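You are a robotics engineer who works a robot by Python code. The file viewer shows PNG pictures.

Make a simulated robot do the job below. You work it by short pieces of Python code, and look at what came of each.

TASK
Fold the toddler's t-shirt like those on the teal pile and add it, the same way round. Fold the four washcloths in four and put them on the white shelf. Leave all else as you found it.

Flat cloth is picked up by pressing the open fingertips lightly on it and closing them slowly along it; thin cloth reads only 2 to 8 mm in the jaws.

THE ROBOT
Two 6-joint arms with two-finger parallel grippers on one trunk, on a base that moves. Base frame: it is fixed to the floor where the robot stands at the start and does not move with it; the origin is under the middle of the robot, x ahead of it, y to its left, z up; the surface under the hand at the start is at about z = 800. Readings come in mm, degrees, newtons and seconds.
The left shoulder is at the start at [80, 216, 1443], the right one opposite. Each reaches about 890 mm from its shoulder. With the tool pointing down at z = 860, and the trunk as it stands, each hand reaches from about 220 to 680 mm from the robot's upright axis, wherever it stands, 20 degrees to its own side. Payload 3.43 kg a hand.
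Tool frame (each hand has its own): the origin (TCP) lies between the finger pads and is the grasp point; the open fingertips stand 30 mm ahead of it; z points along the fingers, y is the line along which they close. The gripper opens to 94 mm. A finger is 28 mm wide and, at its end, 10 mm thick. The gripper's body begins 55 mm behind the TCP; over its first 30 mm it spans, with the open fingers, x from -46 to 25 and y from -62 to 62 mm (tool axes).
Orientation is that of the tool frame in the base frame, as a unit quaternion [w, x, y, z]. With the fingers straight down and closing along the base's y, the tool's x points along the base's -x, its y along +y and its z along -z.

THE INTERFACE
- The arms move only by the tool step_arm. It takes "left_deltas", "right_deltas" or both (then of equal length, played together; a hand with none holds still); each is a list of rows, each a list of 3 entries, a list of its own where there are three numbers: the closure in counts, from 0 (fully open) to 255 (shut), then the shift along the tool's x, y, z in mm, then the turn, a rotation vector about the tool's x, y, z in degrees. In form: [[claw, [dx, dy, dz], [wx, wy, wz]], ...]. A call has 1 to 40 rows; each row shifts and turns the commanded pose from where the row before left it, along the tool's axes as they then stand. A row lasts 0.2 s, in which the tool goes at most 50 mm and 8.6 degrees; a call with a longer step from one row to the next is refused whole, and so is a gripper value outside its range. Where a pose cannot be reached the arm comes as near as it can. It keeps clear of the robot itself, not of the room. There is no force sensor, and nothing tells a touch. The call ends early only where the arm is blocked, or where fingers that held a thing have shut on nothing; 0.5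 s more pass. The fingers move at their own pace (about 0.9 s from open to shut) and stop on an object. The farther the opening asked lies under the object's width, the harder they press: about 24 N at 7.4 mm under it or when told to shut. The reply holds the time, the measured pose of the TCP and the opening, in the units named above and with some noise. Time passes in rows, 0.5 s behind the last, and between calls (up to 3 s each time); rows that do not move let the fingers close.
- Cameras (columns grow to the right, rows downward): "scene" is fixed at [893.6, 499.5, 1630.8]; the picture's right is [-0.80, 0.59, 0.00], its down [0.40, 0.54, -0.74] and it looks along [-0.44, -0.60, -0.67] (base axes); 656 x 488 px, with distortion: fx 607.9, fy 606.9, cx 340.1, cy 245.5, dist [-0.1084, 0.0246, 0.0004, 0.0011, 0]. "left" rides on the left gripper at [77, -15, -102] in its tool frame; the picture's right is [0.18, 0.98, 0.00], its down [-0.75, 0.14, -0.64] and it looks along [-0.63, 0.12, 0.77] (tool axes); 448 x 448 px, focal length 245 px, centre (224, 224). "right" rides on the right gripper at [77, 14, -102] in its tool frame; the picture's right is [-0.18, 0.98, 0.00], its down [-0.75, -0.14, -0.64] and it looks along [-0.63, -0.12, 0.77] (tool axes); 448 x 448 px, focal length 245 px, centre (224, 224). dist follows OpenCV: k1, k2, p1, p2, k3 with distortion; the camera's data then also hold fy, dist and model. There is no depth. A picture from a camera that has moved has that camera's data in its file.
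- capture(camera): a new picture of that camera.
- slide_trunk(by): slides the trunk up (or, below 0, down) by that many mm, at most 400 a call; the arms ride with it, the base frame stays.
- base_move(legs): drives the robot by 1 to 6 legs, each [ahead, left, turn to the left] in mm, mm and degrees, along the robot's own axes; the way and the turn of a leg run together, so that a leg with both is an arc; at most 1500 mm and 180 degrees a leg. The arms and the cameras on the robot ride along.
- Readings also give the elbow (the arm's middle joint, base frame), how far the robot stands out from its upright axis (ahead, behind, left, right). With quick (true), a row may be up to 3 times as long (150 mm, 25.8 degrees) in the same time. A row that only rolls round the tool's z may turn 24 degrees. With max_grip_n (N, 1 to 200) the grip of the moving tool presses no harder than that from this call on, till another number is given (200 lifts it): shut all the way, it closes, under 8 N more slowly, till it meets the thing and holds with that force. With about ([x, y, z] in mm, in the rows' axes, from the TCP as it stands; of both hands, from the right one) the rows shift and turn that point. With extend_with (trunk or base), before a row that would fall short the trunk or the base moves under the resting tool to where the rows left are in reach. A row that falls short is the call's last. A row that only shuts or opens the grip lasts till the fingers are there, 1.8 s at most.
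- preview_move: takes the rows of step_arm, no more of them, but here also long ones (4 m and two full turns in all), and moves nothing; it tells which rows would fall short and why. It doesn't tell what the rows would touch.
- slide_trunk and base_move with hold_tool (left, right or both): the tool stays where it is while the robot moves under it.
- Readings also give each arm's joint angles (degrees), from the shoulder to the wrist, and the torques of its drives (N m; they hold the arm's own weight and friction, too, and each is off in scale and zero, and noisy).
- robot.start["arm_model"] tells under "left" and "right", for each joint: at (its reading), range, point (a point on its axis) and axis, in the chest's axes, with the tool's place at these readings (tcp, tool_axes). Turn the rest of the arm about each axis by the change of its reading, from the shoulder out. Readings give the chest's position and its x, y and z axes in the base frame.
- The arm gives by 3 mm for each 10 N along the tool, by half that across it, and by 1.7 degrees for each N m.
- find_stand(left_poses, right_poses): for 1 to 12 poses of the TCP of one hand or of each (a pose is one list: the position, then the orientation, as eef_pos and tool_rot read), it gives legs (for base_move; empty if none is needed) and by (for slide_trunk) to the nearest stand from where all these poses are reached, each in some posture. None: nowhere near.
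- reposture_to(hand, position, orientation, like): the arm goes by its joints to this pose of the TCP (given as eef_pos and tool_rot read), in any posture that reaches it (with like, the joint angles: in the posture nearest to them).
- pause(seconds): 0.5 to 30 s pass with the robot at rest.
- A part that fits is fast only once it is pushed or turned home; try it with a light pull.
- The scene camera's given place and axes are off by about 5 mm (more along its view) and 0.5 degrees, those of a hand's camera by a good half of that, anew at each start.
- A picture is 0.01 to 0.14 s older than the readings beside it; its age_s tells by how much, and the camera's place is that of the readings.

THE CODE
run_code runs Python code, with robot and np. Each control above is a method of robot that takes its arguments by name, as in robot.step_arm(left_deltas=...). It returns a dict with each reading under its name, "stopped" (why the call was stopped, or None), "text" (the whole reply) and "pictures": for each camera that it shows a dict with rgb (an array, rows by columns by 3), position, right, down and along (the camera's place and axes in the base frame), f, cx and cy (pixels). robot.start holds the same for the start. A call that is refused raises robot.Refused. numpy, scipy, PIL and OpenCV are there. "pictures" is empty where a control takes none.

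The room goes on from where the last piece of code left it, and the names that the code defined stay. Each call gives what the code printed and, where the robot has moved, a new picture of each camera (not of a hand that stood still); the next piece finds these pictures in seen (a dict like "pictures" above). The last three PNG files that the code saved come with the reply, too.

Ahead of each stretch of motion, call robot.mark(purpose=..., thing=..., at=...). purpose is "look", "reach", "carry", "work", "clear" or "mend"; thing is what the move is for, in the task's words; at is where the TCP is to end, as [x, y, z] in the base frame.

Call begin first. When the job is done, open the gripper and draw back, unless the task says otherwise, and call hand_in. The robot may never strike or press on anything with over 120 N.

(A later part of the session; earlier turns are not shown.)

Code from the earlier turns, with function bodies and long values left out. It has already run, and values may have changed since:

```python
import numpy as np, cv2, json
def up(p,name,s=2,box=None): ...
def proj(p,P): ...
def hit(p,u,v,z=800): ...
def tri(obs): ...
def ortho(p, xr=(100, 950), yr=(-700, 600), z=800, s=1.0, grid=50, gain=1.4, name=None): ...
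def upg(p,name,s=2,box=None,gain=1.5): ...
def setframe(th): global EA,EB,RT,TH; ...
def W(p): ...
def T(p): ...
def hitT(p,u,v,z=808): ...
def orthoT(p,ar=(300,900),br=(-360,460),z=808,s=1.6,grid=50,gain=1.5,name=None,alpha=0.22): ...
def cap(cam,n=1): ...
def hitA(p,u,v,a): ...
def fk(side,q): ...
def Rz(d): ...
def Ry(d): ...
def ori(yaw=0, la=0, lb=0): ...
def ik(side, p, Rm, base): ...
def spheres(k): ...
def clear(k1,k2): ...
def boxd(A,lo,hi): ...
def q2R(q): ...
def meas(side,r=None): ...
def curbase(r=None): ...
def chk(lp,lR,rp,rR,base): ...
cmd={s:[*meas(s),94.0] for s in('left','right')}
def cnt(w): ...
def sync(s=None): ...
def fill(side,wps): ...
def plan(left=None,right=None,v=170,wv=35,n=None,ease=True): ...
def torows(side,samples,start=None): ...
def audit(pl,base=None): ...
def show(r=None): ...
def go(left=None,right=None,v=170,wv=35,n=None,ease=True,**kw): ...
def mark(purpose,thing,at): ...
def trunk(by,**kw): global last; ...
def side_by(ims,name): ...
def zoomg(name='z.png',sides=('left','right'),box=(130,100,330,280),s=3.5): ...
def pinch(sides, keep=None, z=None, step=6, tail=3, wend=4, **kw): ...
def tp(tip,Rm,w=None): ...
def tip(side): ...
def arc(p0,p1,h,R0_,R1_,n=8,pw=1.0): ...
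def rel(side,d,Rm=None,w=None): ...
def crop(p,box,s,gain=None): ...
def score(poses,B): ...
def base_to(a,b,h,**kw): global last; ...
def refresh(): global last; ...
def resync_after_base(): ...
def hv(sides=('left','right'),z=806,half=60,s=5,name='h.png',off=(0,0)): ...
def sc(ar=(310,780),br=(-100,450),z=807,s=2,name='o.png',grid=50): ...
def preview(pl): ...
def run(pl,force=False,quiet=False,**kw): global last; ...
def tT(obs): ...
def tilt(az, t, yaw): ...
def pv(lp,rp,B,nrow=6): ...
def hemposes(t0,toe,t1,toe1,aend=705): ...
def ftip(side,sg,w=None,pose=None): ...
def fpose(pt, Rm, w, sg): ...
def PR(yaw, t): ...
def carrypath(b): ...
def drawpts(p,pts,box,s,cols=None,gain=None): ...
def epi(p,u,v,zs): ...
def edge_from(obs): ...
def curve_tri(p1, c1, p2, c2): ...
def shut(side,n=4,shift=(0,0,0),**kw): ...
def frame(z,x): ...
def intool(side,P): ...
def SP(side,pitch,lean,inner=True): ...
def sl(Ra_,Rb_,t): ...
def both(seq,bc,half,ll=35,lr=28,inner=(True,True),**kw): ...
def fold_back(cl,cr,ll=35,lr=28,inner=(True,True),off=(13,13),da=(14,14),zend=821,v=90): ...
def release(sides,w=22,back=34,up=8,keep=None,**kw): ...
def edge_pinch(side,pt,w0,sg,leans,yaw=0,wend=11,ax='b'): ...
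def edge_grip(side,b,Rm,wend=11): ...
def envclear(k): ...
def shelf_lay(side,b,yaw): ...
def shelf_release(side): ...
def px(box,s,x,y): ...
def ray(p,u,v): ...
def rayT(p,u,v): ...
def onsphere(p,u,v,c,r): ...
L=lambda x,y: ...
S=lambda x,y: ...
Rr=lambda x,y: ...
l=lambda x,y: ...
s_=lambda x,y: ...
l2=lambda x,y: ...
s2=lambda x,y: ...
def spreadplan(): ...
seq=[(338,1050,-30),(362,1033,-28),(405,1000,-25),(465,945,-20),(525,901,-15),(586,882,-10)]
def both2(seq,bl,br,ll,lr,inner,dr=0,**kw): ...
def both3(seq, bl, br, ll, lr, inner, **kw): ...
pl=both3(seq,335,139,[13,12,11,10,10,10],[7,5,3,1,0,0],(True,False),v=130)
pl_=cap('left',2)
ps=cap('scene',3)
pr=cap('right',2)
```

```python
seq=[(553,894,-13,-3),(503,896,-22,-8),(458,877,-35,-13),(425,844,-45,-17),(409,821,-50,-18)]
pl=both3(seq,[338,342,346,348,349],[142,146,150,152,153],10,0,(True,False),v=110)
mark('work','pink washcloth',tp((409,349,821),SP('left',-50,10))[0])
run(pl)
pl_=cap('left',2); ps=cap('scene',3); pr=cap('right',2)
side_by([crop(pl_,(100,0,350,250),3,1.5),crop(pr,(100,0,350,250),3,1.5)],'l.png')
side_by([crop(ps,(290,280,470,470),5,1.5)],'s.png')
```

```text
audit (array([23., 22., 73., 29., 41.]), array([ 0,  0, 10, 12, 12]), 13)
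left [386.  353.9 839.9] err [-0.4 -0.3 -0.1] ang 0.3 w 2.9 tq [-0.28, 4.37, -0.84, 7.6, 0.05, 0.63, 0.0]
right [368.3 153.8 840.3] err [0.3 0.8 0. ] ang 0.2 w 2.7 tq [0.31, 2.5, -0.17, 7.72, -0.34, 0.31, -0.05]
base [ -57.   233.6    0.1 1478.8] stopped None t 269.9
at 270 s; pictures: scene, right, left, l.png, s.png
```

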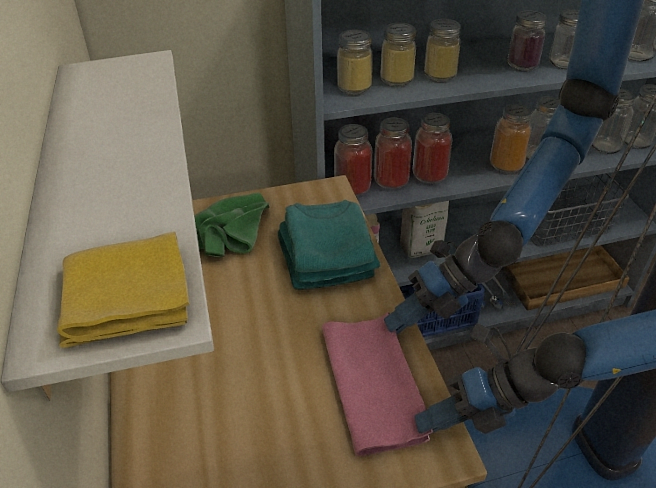

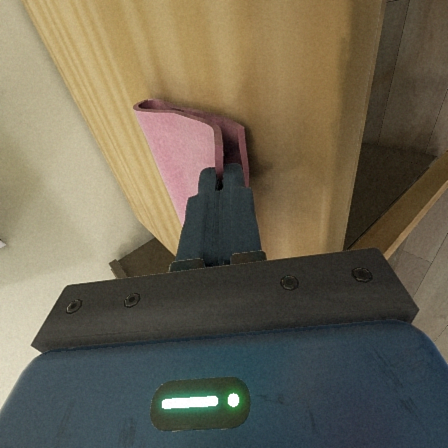

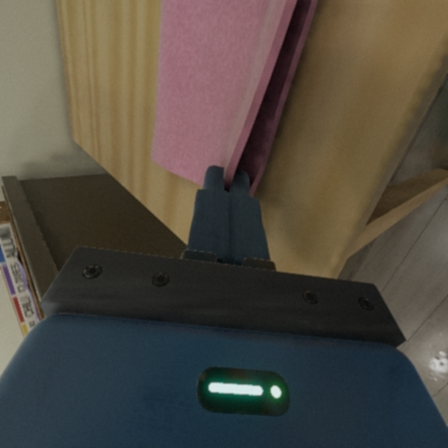

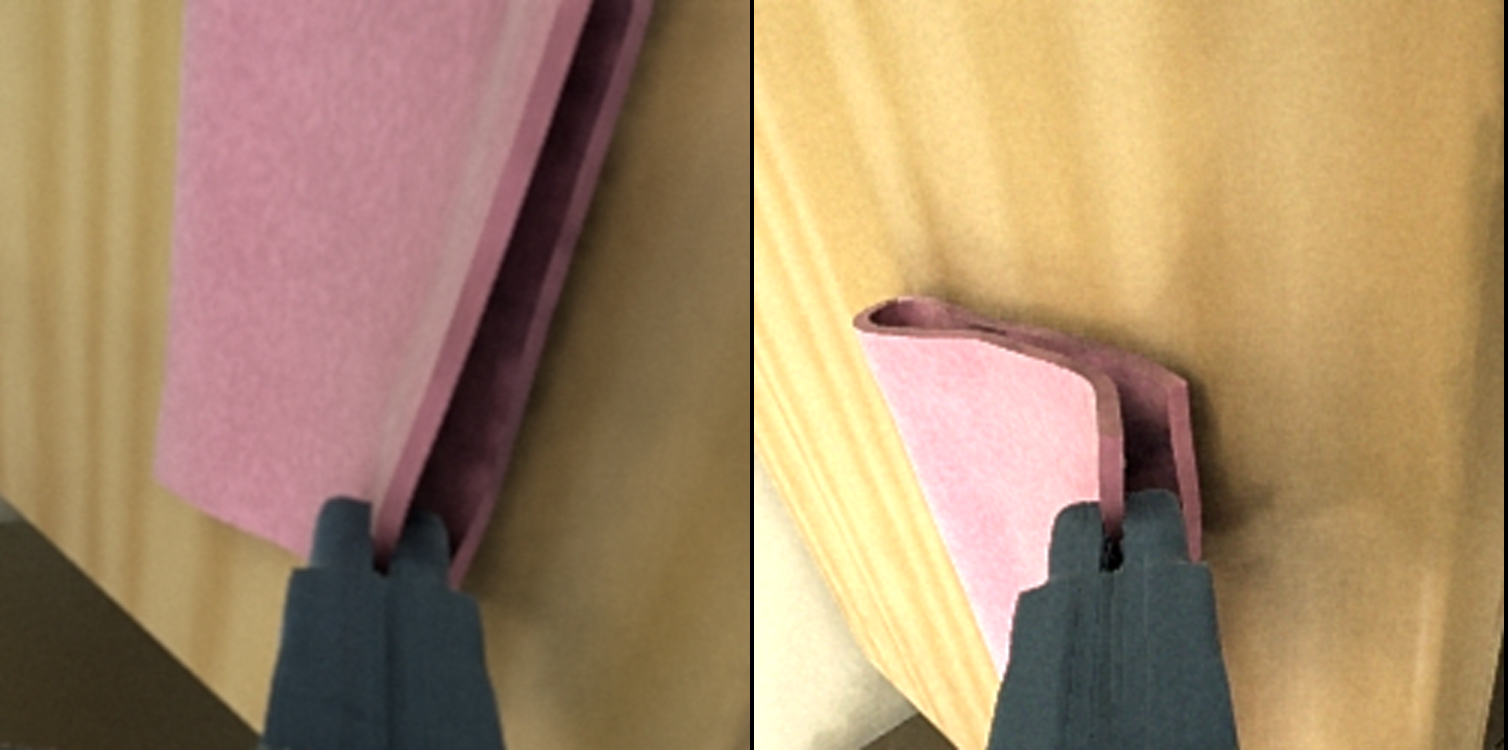

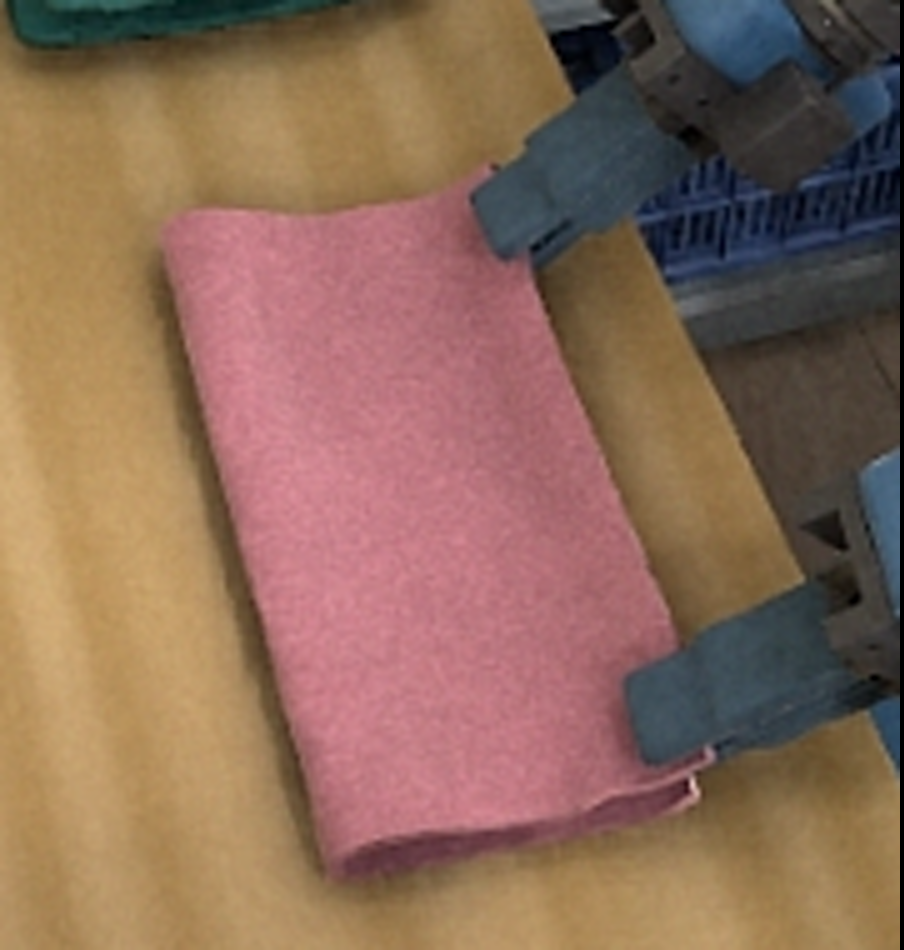

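```python
def onjaw(p,u,v,side):
    o,d=rayT(p,u,v); Rm=cmd[side][1]; t=(tip(side)-o)@Rm[:,1]/(d@Rm[:,1]); return o+t*d
r_=lambda x,y:(100+(x-754)/3,y/3); l_=lambda x,y:(100+x/3,y/3); s_=lambda x,y:(290+x/5,280+y/5)
print('BR',hitT(pr,*r_(1180,382),805))
print('TR',tT([(pr,*r_(1110,435)),(ps,*s_(490,166))]))
print('foldR',tT([(pr,*r_(856,322)),(ps,*s_(165,232))]))
print('BL',hitT(ps,*s_(696,800),805),'TL',onjaw(ps,*s_(710,752),'left'))
print('foldL',tT([(pl_,*l_(156,478)),(ps,*s_(330,872))]))
for x,y in [(640,10),(560,270),(490,520)]: print('lower hem',hitT(pl_,*l_(x,y),805))
print('top hem',[np.round(onjaw(ps,*s_(x,y),'left')) for x,y in [(675,650),(600,440),(530,265)]])
```

```text
BR [387.34897704 123.43032129 805.        ]
TR (array([381.4, 122. , 828.2]), [[-2.5, -2.0], [0.7, 0.6]])
foldR (array([498.6, 116.2, 821.6]), [[-1.4, -0.9], [0.3, 0.6]])
BL [395.0253131  362.42796324 805.        ] TL [394.08577976 363.331799   833.5145167 ]
foldL (array([509.8, 363.6, 816. ]), [[-0.9, -1.7], [0.7, 0.9]])
lower hem [391.07086341 258.2938658  805.        ]
lower hem [392.76461575 292.3172388  805.        ]
lower hem [393.36527663 336.87285811 805.        ]
top hem [array([392., 328., 835.]), array([388., 250., 838.]), array([387., 176., 839.])]
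at 270 s; pictures: none, as the robot has not moved
```

```python
run(both3([(415,820,-52,-14)],348.5,153.5,10,0,(True,False),v=40))
mark('clear','pink washcloth',cmd['left'][0]+np.array([-34,0,8]))
release(('left','right'))
pl_=cap('left',2); ps=cap('scene',3); pr=cap('right',2)
side_by([crop(pl_,(100,0,350,250),3,1.5),crop(pr,(100,0,350,250),3,1.5)],'l.png')
side_by([crop(ps,(290,280,470,470),5,1.5)],'s.png')
```

```text
audit (array([50., 52., 73., 23., 32.]), array([0, 0, 2, 2, 2]), 3)
left [391.8 353.6 837.7] err [ 0.1 -0.1 -0.5] ang 0.2 w 2.9 tq [-0.63, 4.99, -0.55, 7.64, -0.03, 0.62, 0.03]
right [378.  153.8 838.1] err [ 0.7  0.3 -0.4] ang 0.3 w 2.7 tq [-0.03, 2.54, -0.09, 8.0, -0.44, 0.27, 0.01]
base [ -57.2  233.6    0.1 1478.7] stopped None t 271.0
audit (array([45., 48., 73., 26., 34.]), array([5, 5, 0, 0, 0]), 6)
left [364.8 360.8 861.7] err [-0.4 -0.2  0.4] ang 0.2 w 21.8 tq [-0.16, 3.29, -0.18, 7.86, 0.02, 0.63, 0.06]
right [350.4 154.1 861.7] err [ 0.3  0.6 -0. ] ang 0.3 w 21.6 tq [0.54, 2.38, -0.12, 7.4, -0.49, 0.51, 0.03]
base [ -57.6  233.6    0.1 1478.7] stopped None t 272.7
at 273 s; pictures: scene, right, left, l.png, s.png
```

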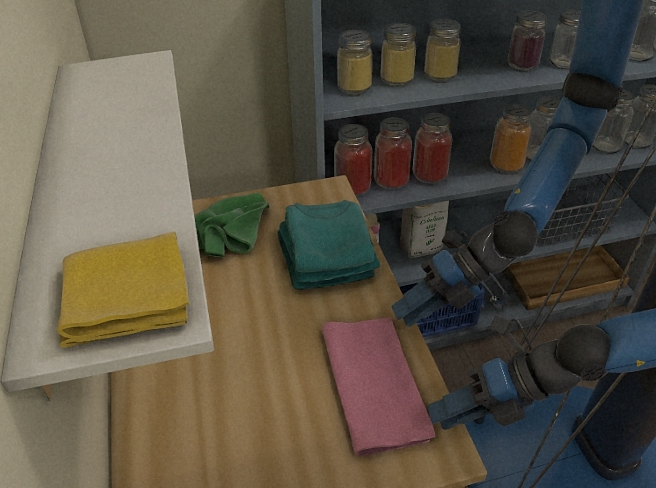

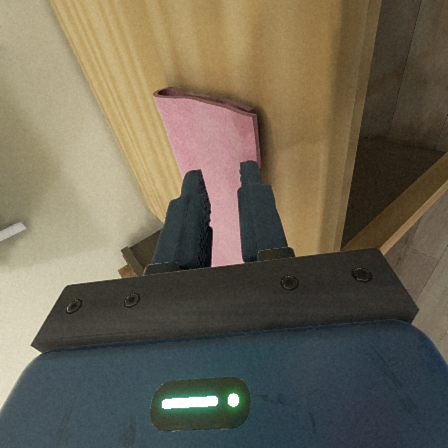

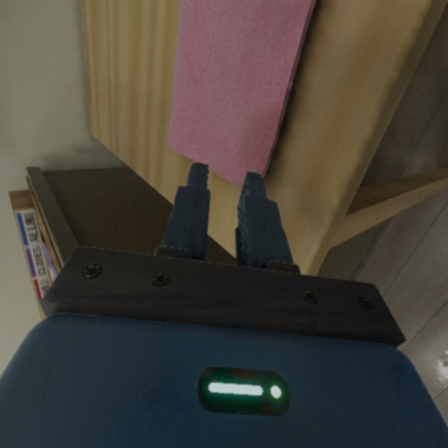

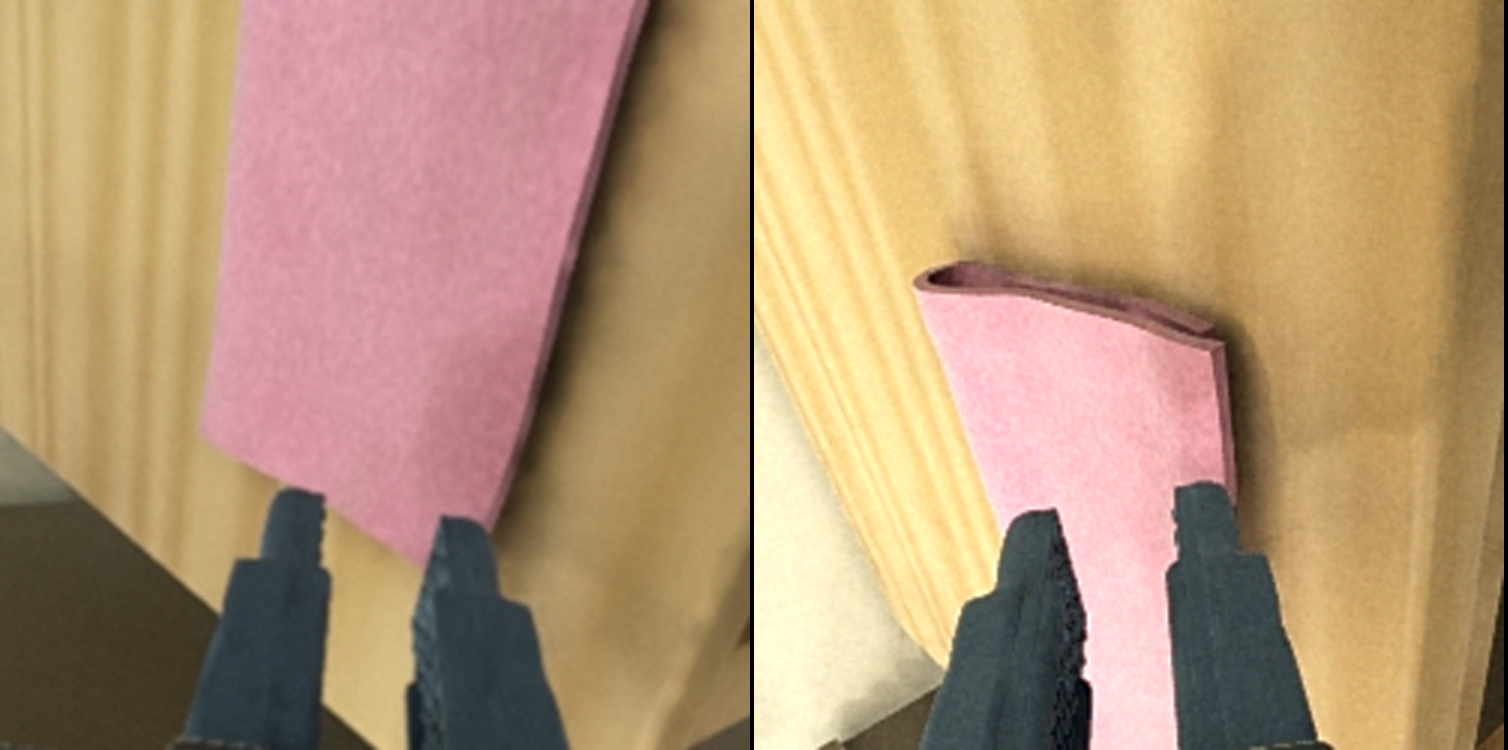

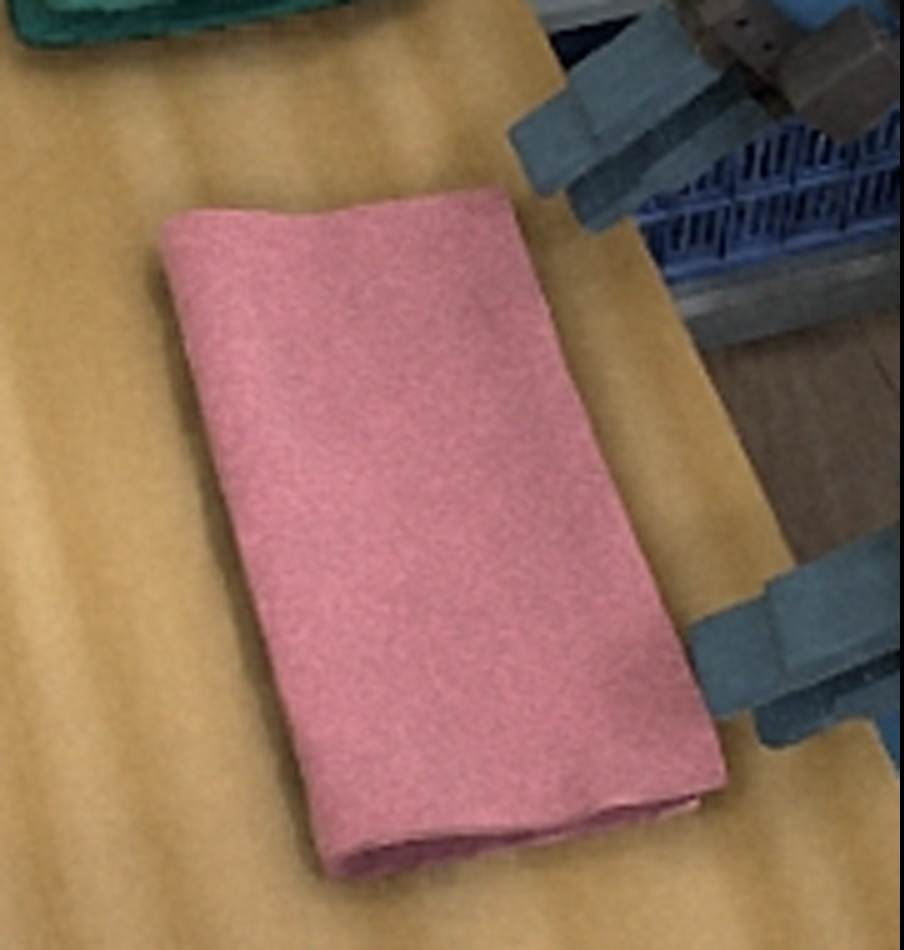

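```python
B=curbase(); B3=(B[0],B[1],B[2],1429.)
RLp=ori(20,-20,8); lp=tp((300,520,872),RLp)[0]
for nm,pose in [('pinch',fpose((447,333,805.2),ori(0,0,7),33,-1)),('mid',tp((444,243,895),ori(0,0,-18),0)),('end',tp((441,146,826),ori(0,0,-46),0)),('end2',tp((441,110,822),ori(0,0,-46),30))]:
    print(nm,chk(lp,RLp,pose[0],pose[1],B3),chk(lp,RLp,pose[0],pose[1],B)[0])
s_=lambda x,y:(290+x/5,280+y/5)
for nm,xy,z in [('NL top',(725,785),808),('NL bot',(696,806),803),('L mid top',(530,823),810),('L mid bot',(530,840),803),('FL',(332,878),805),('NR',(503,187),808),('R mid',(330,213),808),('FR',(172,215),818)]:
    print(nm,np.round(hitT(ps,*s_(*xy),z),1))
```

```text
pinch (array([ 27.,   1., 108., 103.,  66.]), array([ 27., -21.,   0., 120.,  16., -85.,  -7.]), array([-40.,  44.,   0.,  23.,  -6., -72.,  42.])) [ 36. -14. 108. 103.  66.]
mid (array([ 27.,  20., 248., 103., 147.]), array([ 27., -21.,   0., 120.,  16., -85.,  -7.]), array([-20.,  15.,   0.,  87.,  17., -95.,  22.])) [ 36.  28. 248. 103. 147.]
end (array([ 27.,  28., 329., 103.,   5.]), array([ 27., -21.,   0., 120.,  16., -85.,  -7.]), array([  6.,  13.,   0.,  67.,  46., -87., -11.])) [ 36.  19. 331. 103.   5.]
end2 (array([ 27.,  26., 331., 103., -22.]), array([ 27., -21.,   0., 120.,  16., -85.,  -7.]), array([ 11.,  14.,   0.,  65.,  45., -89., -16.])) [ 36.  16. 332. 103. -22.]
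NL top [385.6 361.6 808. ]
NL bot [395.1 363.3 803. ]
L mid top [447.3 359.  810. ]
L mid bot [447.4 360.7 803. ]
FL [508.6 358.3 805. ]
NR [374.1 114.4 808. ]
R mid [437.5 110.  808. ]
FR [493.9 104.8 818. ]
at 273 s; pictures: none, as the robot has not moved
```

```python
Rr0=cmd['right'][1]; Rl0=cmd['left'][1]; RP=ori(0,0,7)
up=np.array([0,0,75.])
pre=fpose(np.array((447,331,830.))+up,RP,33,-1)
lw=[tp((345,420,900),sl(Rl0,RLp,0.5),24),tp(np.array((300,520,872.))+up,RLp,30)]
rw=[tp((395,220,895),sl(Rr0,RP,0.5),28),pre]
pl=plan(left=lw,right=rw,v=190,wv=42)
print(audit(pl))
mark('reach','pink washcloth',fpose((447,331,805.2),RP,33,-1)[0])
run(pl)
trunk(-75)
show()
```

```text
(array([23., 15., 63., 60., 71.]), array([13, 13,  3,  0,  0]), 14)
audit (array([23., 15., 63., 60., 71.]), array([13, 13,  3,  0,  0]), 14)
Traceback (most recent call last):
  File "code132", line 9, in <module>
    run(pl)
    ~~~^^^^
  File "code27", line 8, in run
    r=preview(pl); assert 'every row is in reach' in r['text'], r['text']
                          ^^^^^^^^^^^^^^^^^^^^^^^^^^^^^^^^^^^^
AssertionError: left hand would fall short: row 12, 13, 14 (row 12: the arm would meet the robot's body; short by 5.0 mm and 1.0 degrees; the last pose is in reach with the trunk moved by -50.0 mm; with extend_with the robot looks for a place from which the rows are in reach)
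at 273 s; pictures: scene
```

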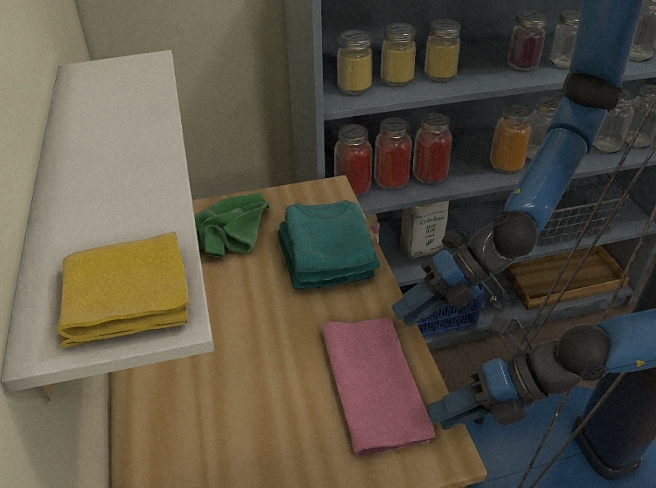

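```python
RLp=ori(10,-16,5)
lw=[tp((355,420,900),sl(Rl0,RLp,0.5),24),tp(np.array((335,505,872.))+up,RLp,30)]
pl=plan(left=lw,right=rw,v=190,wv=42)
B=curbase()
print(chk(tp((335,505,872),RLp)[0],RLp,*fpose((447,333,805.2),RP,33,-1)[:2],(B[0],B[1],B[2],1404.)))
run(pl)
trunk(-75)
show()
```

```text
(array([23.,  8., 70., 66., 66.]), array([ 17., -15.,   0., 121.,   9., -92.,  -5.]), array([-40.,  39.,   0.,  38.,  -5., -82.,  41.]))
audit (array([23., 15., 64., 60., 71.]), array([13, 13,  9,  0,  0]), 14)
left [327.1 508.  975.3] err [ 0.4  0.4 -0.4] ang 0.3 w 28.8 tq [0.17, 5.23, -0.32, 7.62, 0.43, 0.05, 0.03]
right [447.3 352.1 933.4] err [0.3 1.  0.6] ang 0.2 w 32.2 tq [0.13, 12.56, -0.1, 7.81, -0.06, -0.14, -0.04]
base [ -57.4  233.6    0.1 1478.7] stopped None t 276.0
left [327.  508.  900.7] err [ 0.2  0.5 -0.5] ang 0.2 w 28.8 tq [-0.44, 4.73, 0.6, 7.65, 0.34, 0.24, 0.01]
right [447.1 351.9 858.4] err [0.1 0.9 0.1] ang 0.2 w 32.2 tq [0.14, 13.06, -0.12, 7.18, -0.09, -0.04, 0.04]
base [ -57.   233.8    0.1 1404.2] stopped None t 277.4
left [327.  508.  900.7] err [ 0.2  0.5 -0.5] ang 0.2 w 28.8 tq [-0.44, 4.73, 0.6, 7.65, 0.34, 0.24, 0.01]
right [447.1 351.9 858.4] err [0.1 0.9 0.1] ang 0.2 w 32.2 tq [0.14, 13.06, -0.12, 7.18, -0.09, -0.04, 0.04]
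base [ -57.   233.8    0.1 1404.2] stopped None t 277.4
at 277 s; pictures: scene, right, left
```

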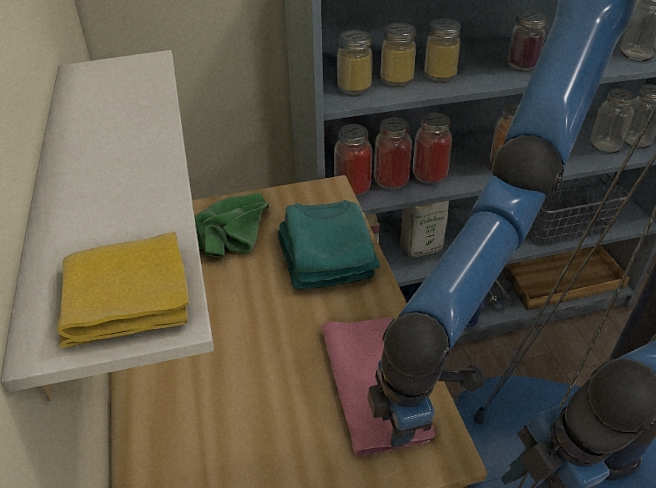

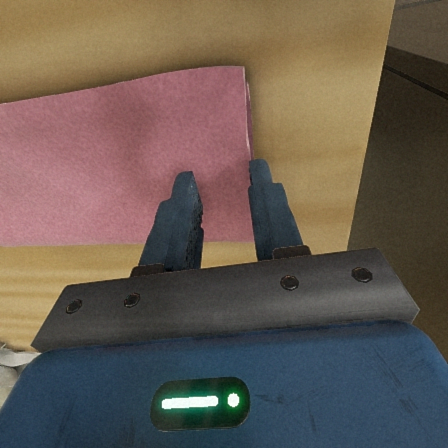

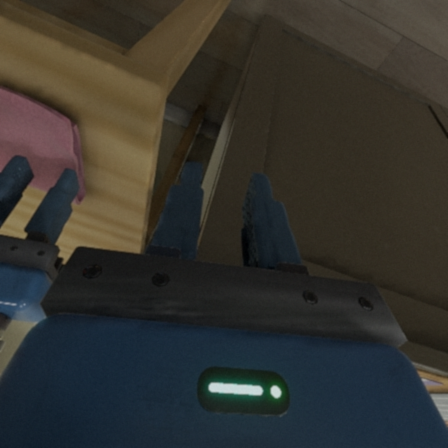

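```python
pr=cap('right',3); pl_=cap('left',3)
side_by([crop(pr,(190,50,300,260),5,1.4),crop(pl_,(30,100,110,220),6,1.8)],'r.png')
print(tip('right'))
```

```text
[447.         347.3770115  828.48915583]
at 277 s; pictures: r.png
```

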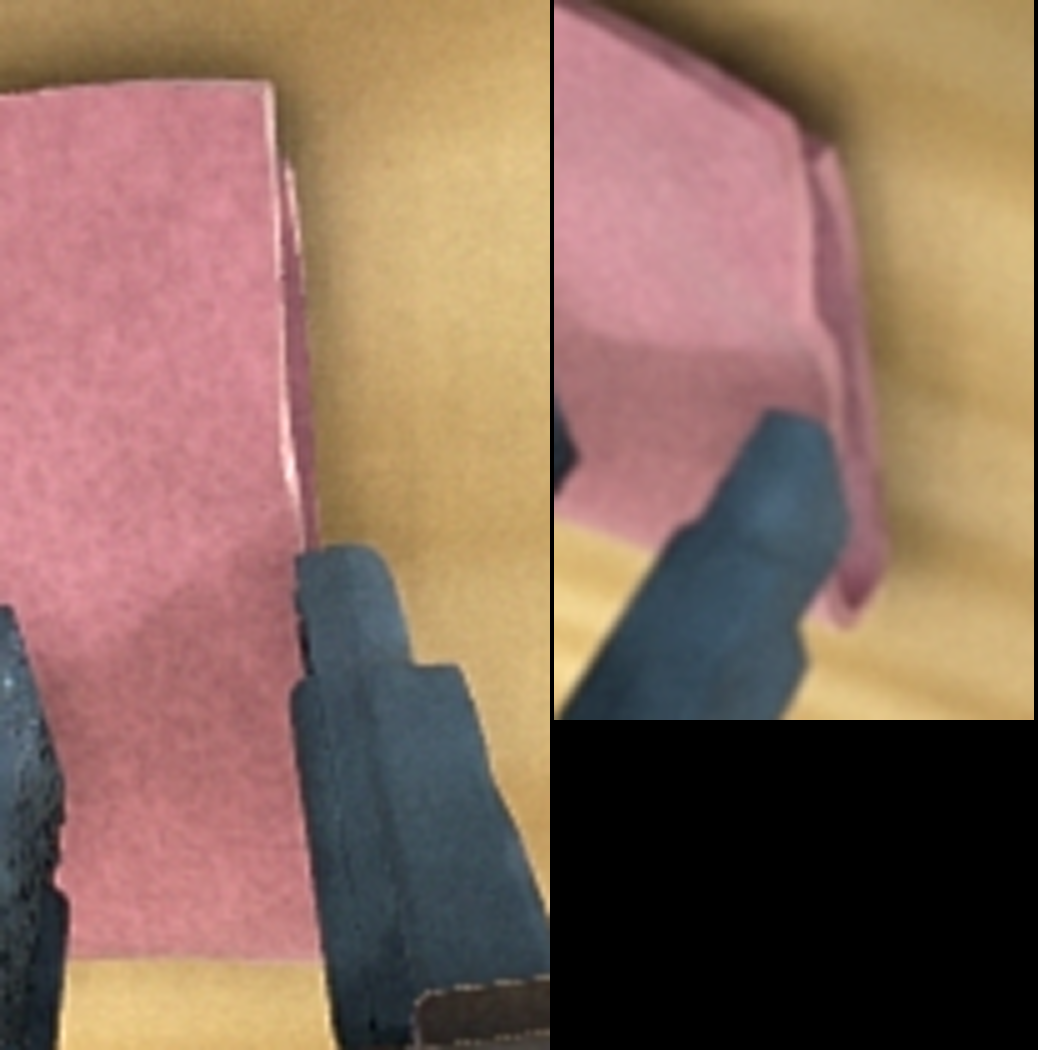

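```python
r_=lambda x,y:(190+x/5,50+y/5); l_=lambda x,y:(30+(x-554)/6,100+y/6)
print('top corner',tT([(pr,*r_(270,83)),(pl_,*l_(795,120))]))
print('bot corner',tT([(pr,*r_(290,163)),(pl_,*l_(832,148))]))
for nm,xy,z in [('bot',(319,535),802),('top',(302,535),809),('top',(290,470),809),('far',(250,960),816)]: print(nm,np.round(hitT(pr,*r_(*xy),z),1))
for xy in [(878,420),(885,520)]: print(np.round(hitT(pl_,*l_(*xy),802),1))
for uv in [(0,104),(120,84),(0,247)]: print(np.round(hitT(pr,*uv,808),1))
print(np.round(hitT(pr,0,247,818),1))
```

```text
top corner (array([392.1, 367.8, 806.9]), [[2.5, 1.6], [-1.6, -1.4]])
bot corner (array([401.1, 368.4, 800.4]), [[2.1, 1.3], [-1.4, -1.3]])
bot [444.8 365.9 802. ]
top [441.2 364.3 809. ]
top [432.3 363.8 809. ]
far [511.4 347.8 816. ]
[460.2 369.7 802. ]
[490.2 367.2 802. ]
[385.2 210.3 808. ]
[387.6 295.7 808. ]
[510.2  88.5 808. ]
[500.8 107.8 818. ]
at 277 s; pictures: none, as the robot has not moved
```

```python
pt=np.array((450,336.4,805.2)); RP=ori(0,0,7.5)
mark('reach','pink washcloth',fpose(pt,RP,33,-1)[0])
go(right=[fpose(pt+np.array([0,0.5,8]),RP,33,-1),fpose(pt,RP,33,-1)],v=45)
edge_pinch('right',pt,33,-1,[8.5,9.5,10.5,11,11,11])
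pr=cap('right',3); pl_=cap('left',3); ps=cap('scene',2)
side_by([crop(pr,(160,90,300,240),5,1.4),crop(pl_,(0,110,100,230),6,1.8)],'r.png')
side_by([crop(ps,(340,380,460,475),7,1.5)],'s.png')
```

```text
audit (array([23.,  6., 64., 66., 61.]), array([0, 3, 1, 0, 2]), 4)
left [326.7 508.  900.4] err [-0.1  0.4 -0.8] ang 0.2 w 28.8 tq [-0.16, 5.24, -0.11, 7.45, 0.24, 0.1, 0.02]
right [449.9 357.5 833.6] err [-0.1  0.8  0.8] ang 0.2 w 32.2 tq [0.55, 12.23, -0.08, 6.17, -0.13, -0.11, 0.03]
base [ -57.2  233.9    0.1 1404.3] stopped None t 278.5
audit (array([23.,  4., 68., 66., 62.]), array([0, 2, 0, 0, 0]), 7)
left [326.5 507.8 900.4] err [-0.2  0.3 -0.8] ang 0.2 w 28.8 tq [0.06, 5.36, -0.71, 8.22, 0.24, 0.07, 0.0]
right [450.1 348.  834.4] err [0.1 0.5 0.8] ang 0.3 w 9.2 tq [0.28, 12.18, -0.08, 5.88, -0.03, 0.03, 0.0]
base [ -57.6  233.6    0.1 1404.2] stopped None t 280.6
at 281 s; pictures: scene, right, r.png, s.png
```

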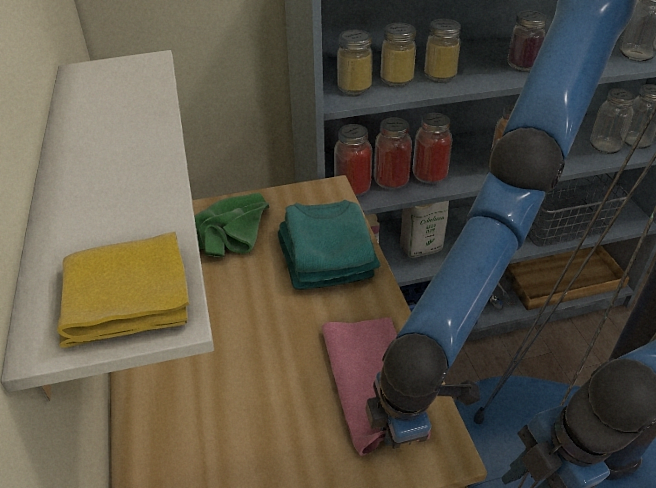

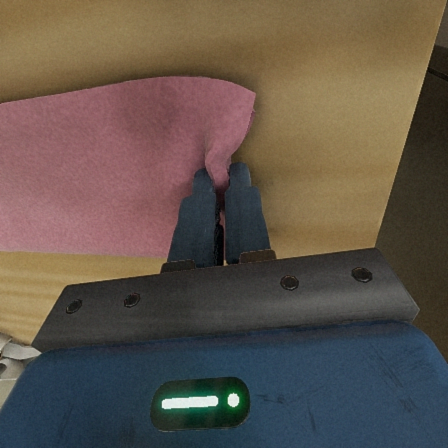

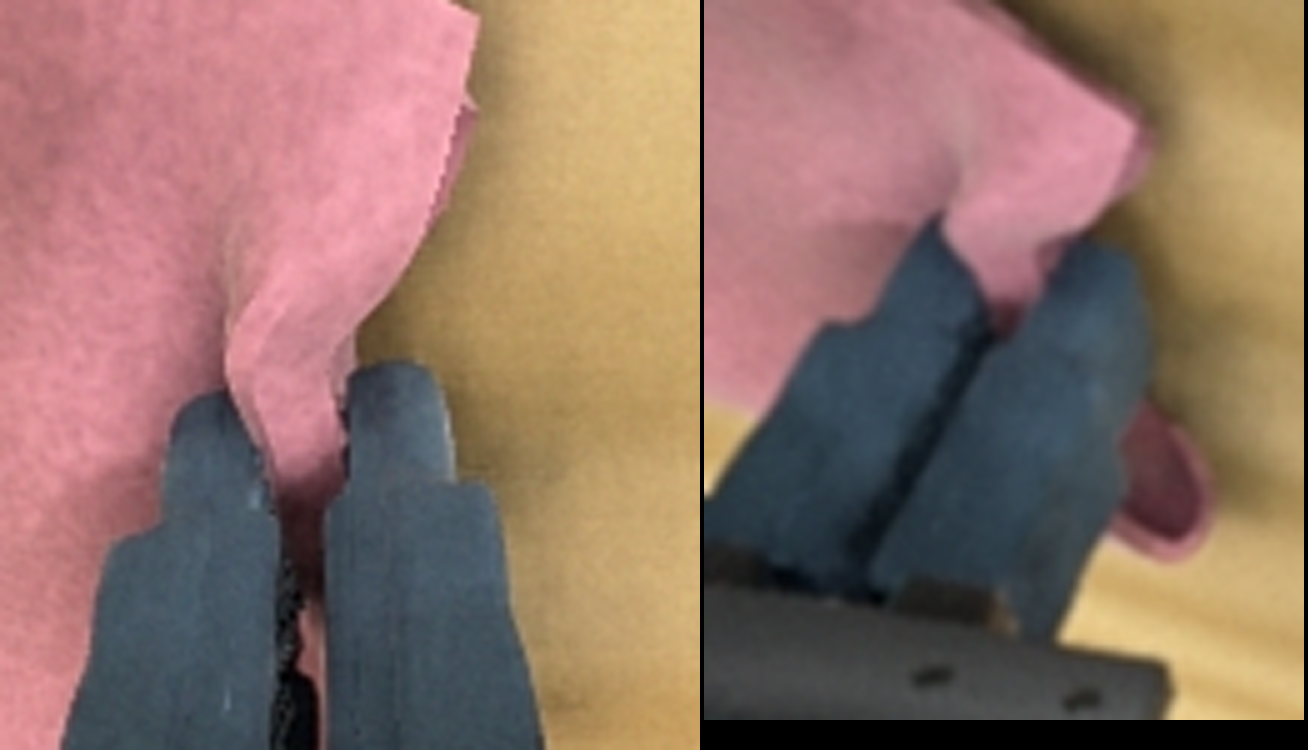

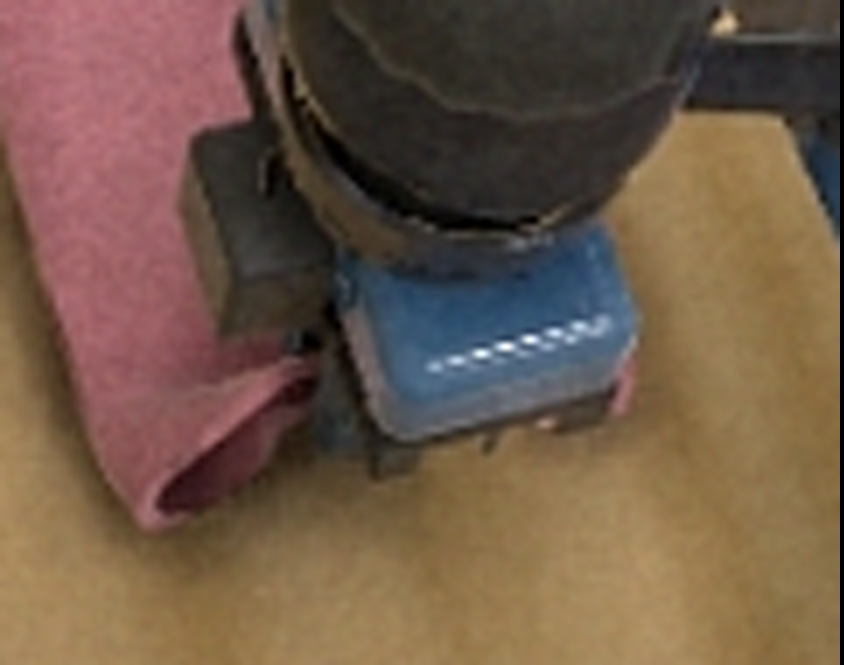

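```python
p0=tip('right'); Rr0=cmd['right'][1]
wps=arc(p0,np.array((441,144,828.)),66,Rr0,ori(0,0,-38),8,0.85)
for w in wps: print(np.round(w[0]+30*w[1][:,2]),w[2])
print(audit(plan(right=wps,v=120)))
mark('work','pink washcloth',wps[-1][0])
go(right=wps[:4],v=110)
pr=cap('right',2); pl_=cap('left',2); ps=cap('scene',2)
side_by([crop(pr,(60,30,330,260),3.3,1.4),crop(ps,(310,300,450,470),4.5,1.5)],'r.png')
```

```text
[449. 327. 835.] None
[448. 304. 858.] None
[447. 275. 874.] None
[446. 243. 882.] None
[444. 211. 882.] None
[443. 182. 873.] None
[442. 159. 855.] None
[441. 144. 828.] None
(array([23.,  9., 73., 66., 16.]), array([ 0,  0,  0,  0, 12]), 13)
audit (array([23., 10., 73., 66., 72.]), array([0, 0, 0, 0, 0]), 8)
left [326.8 508.1 900.2] err [ 0.1  0.5 -1. ] ang 0.2 w 28.8 tq [-0.05, 5.29, -0.3, 8.25, 0.31, 0.15, -0.03]
right [445.8 235.9 911.2] err [ 0.3  0.  -0. ] ang 0.3 w 8.3 tq [0.21, 9.38, -0.27, 8.38, 0.29, 0.27, -0.01]
base [ -57.   233.9    0.1 1404.2] stopped None t 282.7
at 283 s; pictures: scene, right, r.png
```

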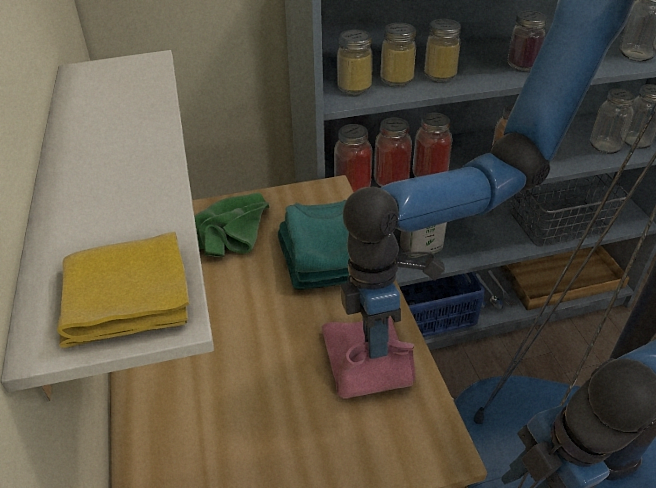

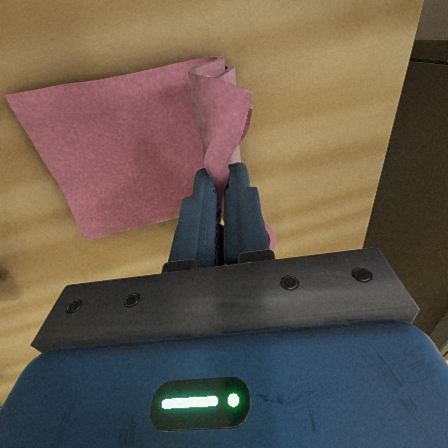

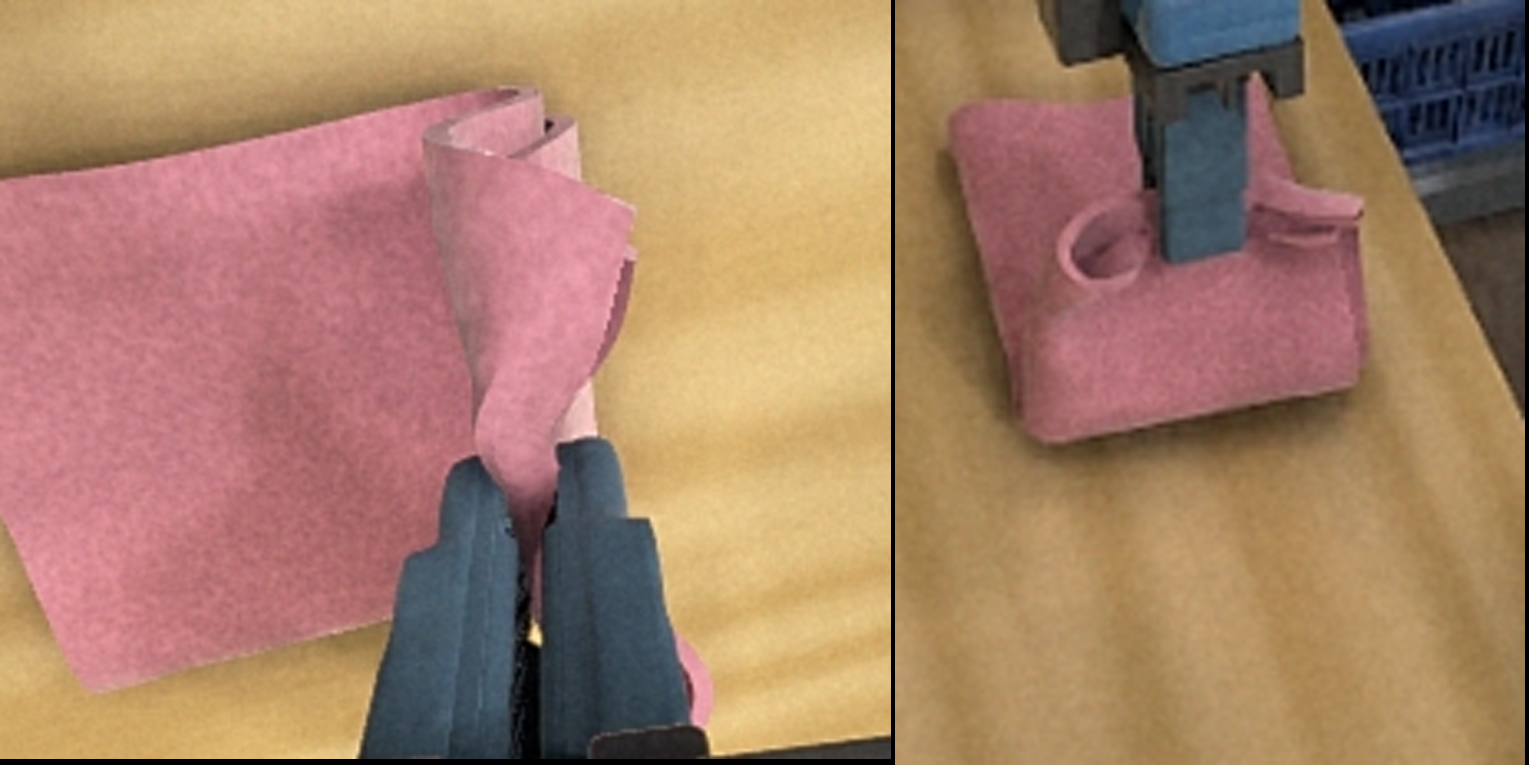

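```python
print(np.round(hitT(pr,7,95,807),1),np.round(hitT(pr,48,166,808),1),np.round(hitT(pr,87,239,818),1))
go(right=wps[4:],v=100)
pr=cap('right',2); ps=cap('scene',2); pl_=cap('left',2)
side_by([crop(pr,(100,30,360,260),3.3,1.4),crop(ps,(310,290,450,420),5.5,1.5)],'r.png')
```

```text
[380.6 125.4 807. ] [430.3 120.7 808. ] [499.1 115.9 818. ]
audit (array([ 23.,  16., 210.,  66.,  16.]), array([0, 0, 0, 0, 7]), 8)
left [326.8 507.9 900.3] err [ 0.1  0.3 -0.9] ang 0.2 w 28.8 tq [-0.42, 4.7, -0.42, 7.68, 0.27, 0.18, -0.06]
right [442.1 125.9 851. ] err [ 1.1  0.4 -0.6] ang 0.1 w 8.3 tq [-0.17, 7.94, -0.03, 8.14, 0.48, -0.04, 0.04]
base [ -57.   233.5    0.1 1404.2] stopped None t 284.7
at 285 s; pictures: scene, right, r.png
```

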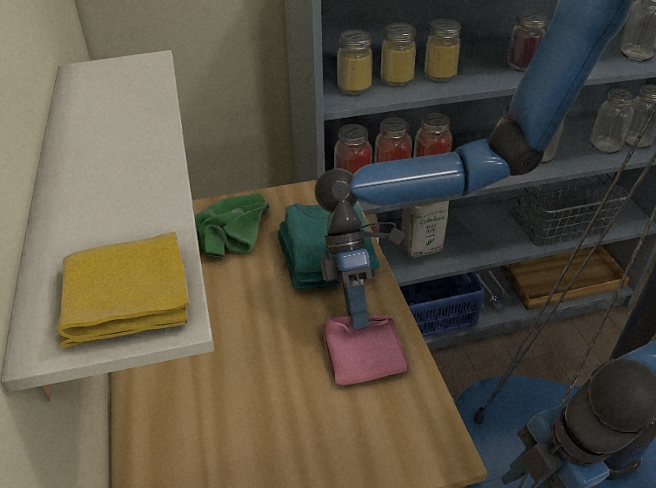

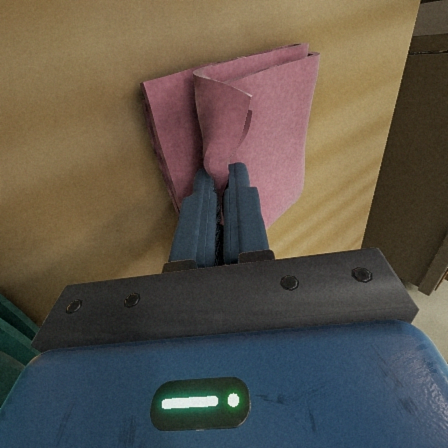

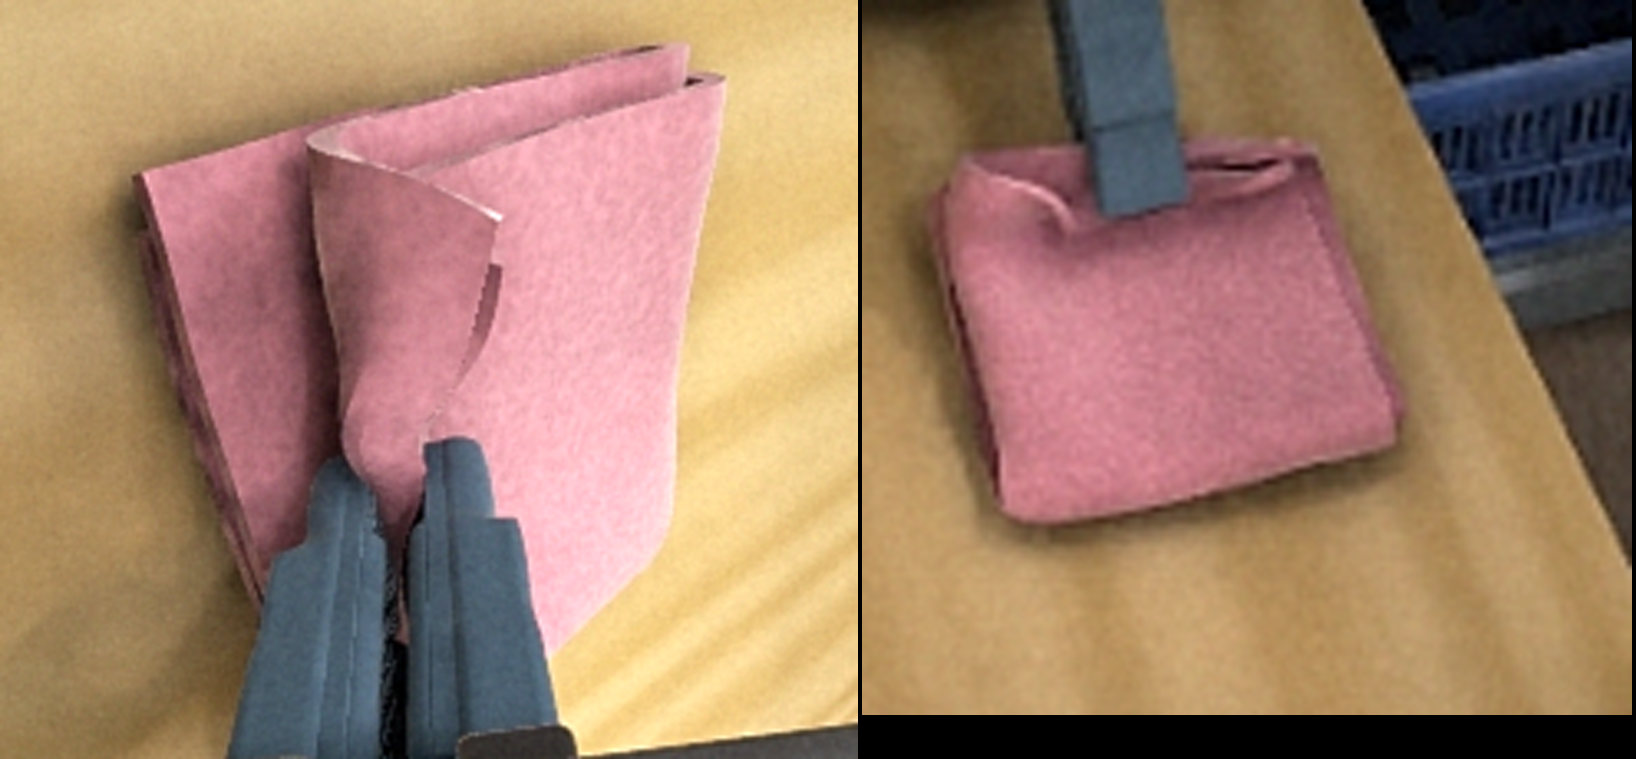

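```python
r_=lambda x,y:(100+x/3.3,30+y/3.3); s_=lambda x,y:(310+(x-862)/5.5,290+y/5.5)
print('base NR',np.round(hitT(pr,*r_(143,175),808),1),'lower',np.round(hitT(pr,*r_(140,232),802),1))
print('corner',tT([(pr,*r_(500,217)),(ps,*s_(1290,163))]))
print('fold near',np.round(hitT(pr,*r_(688,45),815),1),np.round(hitT(pr,*r_(724,78),815),1))
print('curl',np.round(hitT(pr,*r_(308,145),828),1))
print(np.round(ftip('right',1),1) if True else '')
```

```text
base NR [381.6 123.9 808. ] lower [389.4 122.6 802. ]
corner (array([393.9, 153.5, 850.9]), [[-0.3, 1.9], [0.4, 0.1]])
fold near [388.  239.7 815. ] [396.1 252.  815. ]
curl [381.7 140.7 828. ]
[441. 144. 828.]
at 285 s; pictures: none, as the robot has not moved
```

```python
def brush(side,a,seq,sg):
    return run({side:[fpose((a,b,z),ori(0,0,ln),w,sg) for b,z,ln,w in seq]})
mark('clear','pink washcloth',(441,90,864))
brush('right',441,[(149,830,-34,14),(151,829,-27,24),(152,827,-19,30),(150,824,-11,30)],1)
pr=cap('right',2); ps=cap('scene',2)
side_by([crop(pr,(100,30,360,260),3.3,1.4),crop(ps,(310,290,450,420),5.5,1.5)],'r.png')
```

```text
audit (array([ 23.,  21., 295.,  66.,  21.]), array([0, 3, 3, 0, 0]), 4)
left [326.8 508.1 900.1] err [ 0.1  0.5 -1.1] ang 0.2 w 28.8 tq [0.18, 5.17, -0.25, 8.01, 0.39, 0.19, -0.04]
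right [441.5 130.6 849.9] err [ 0.5  1.  -0.7] ang 0.1 w 30.2 tq [0.55, 8.06, -0.1, 8.02, 0.23, -0.09, -0.03]
base [ -57.   234.     0.1 1404.2] stopped None t 286.0
at 286 s; pictures: scene, right, r.png
```

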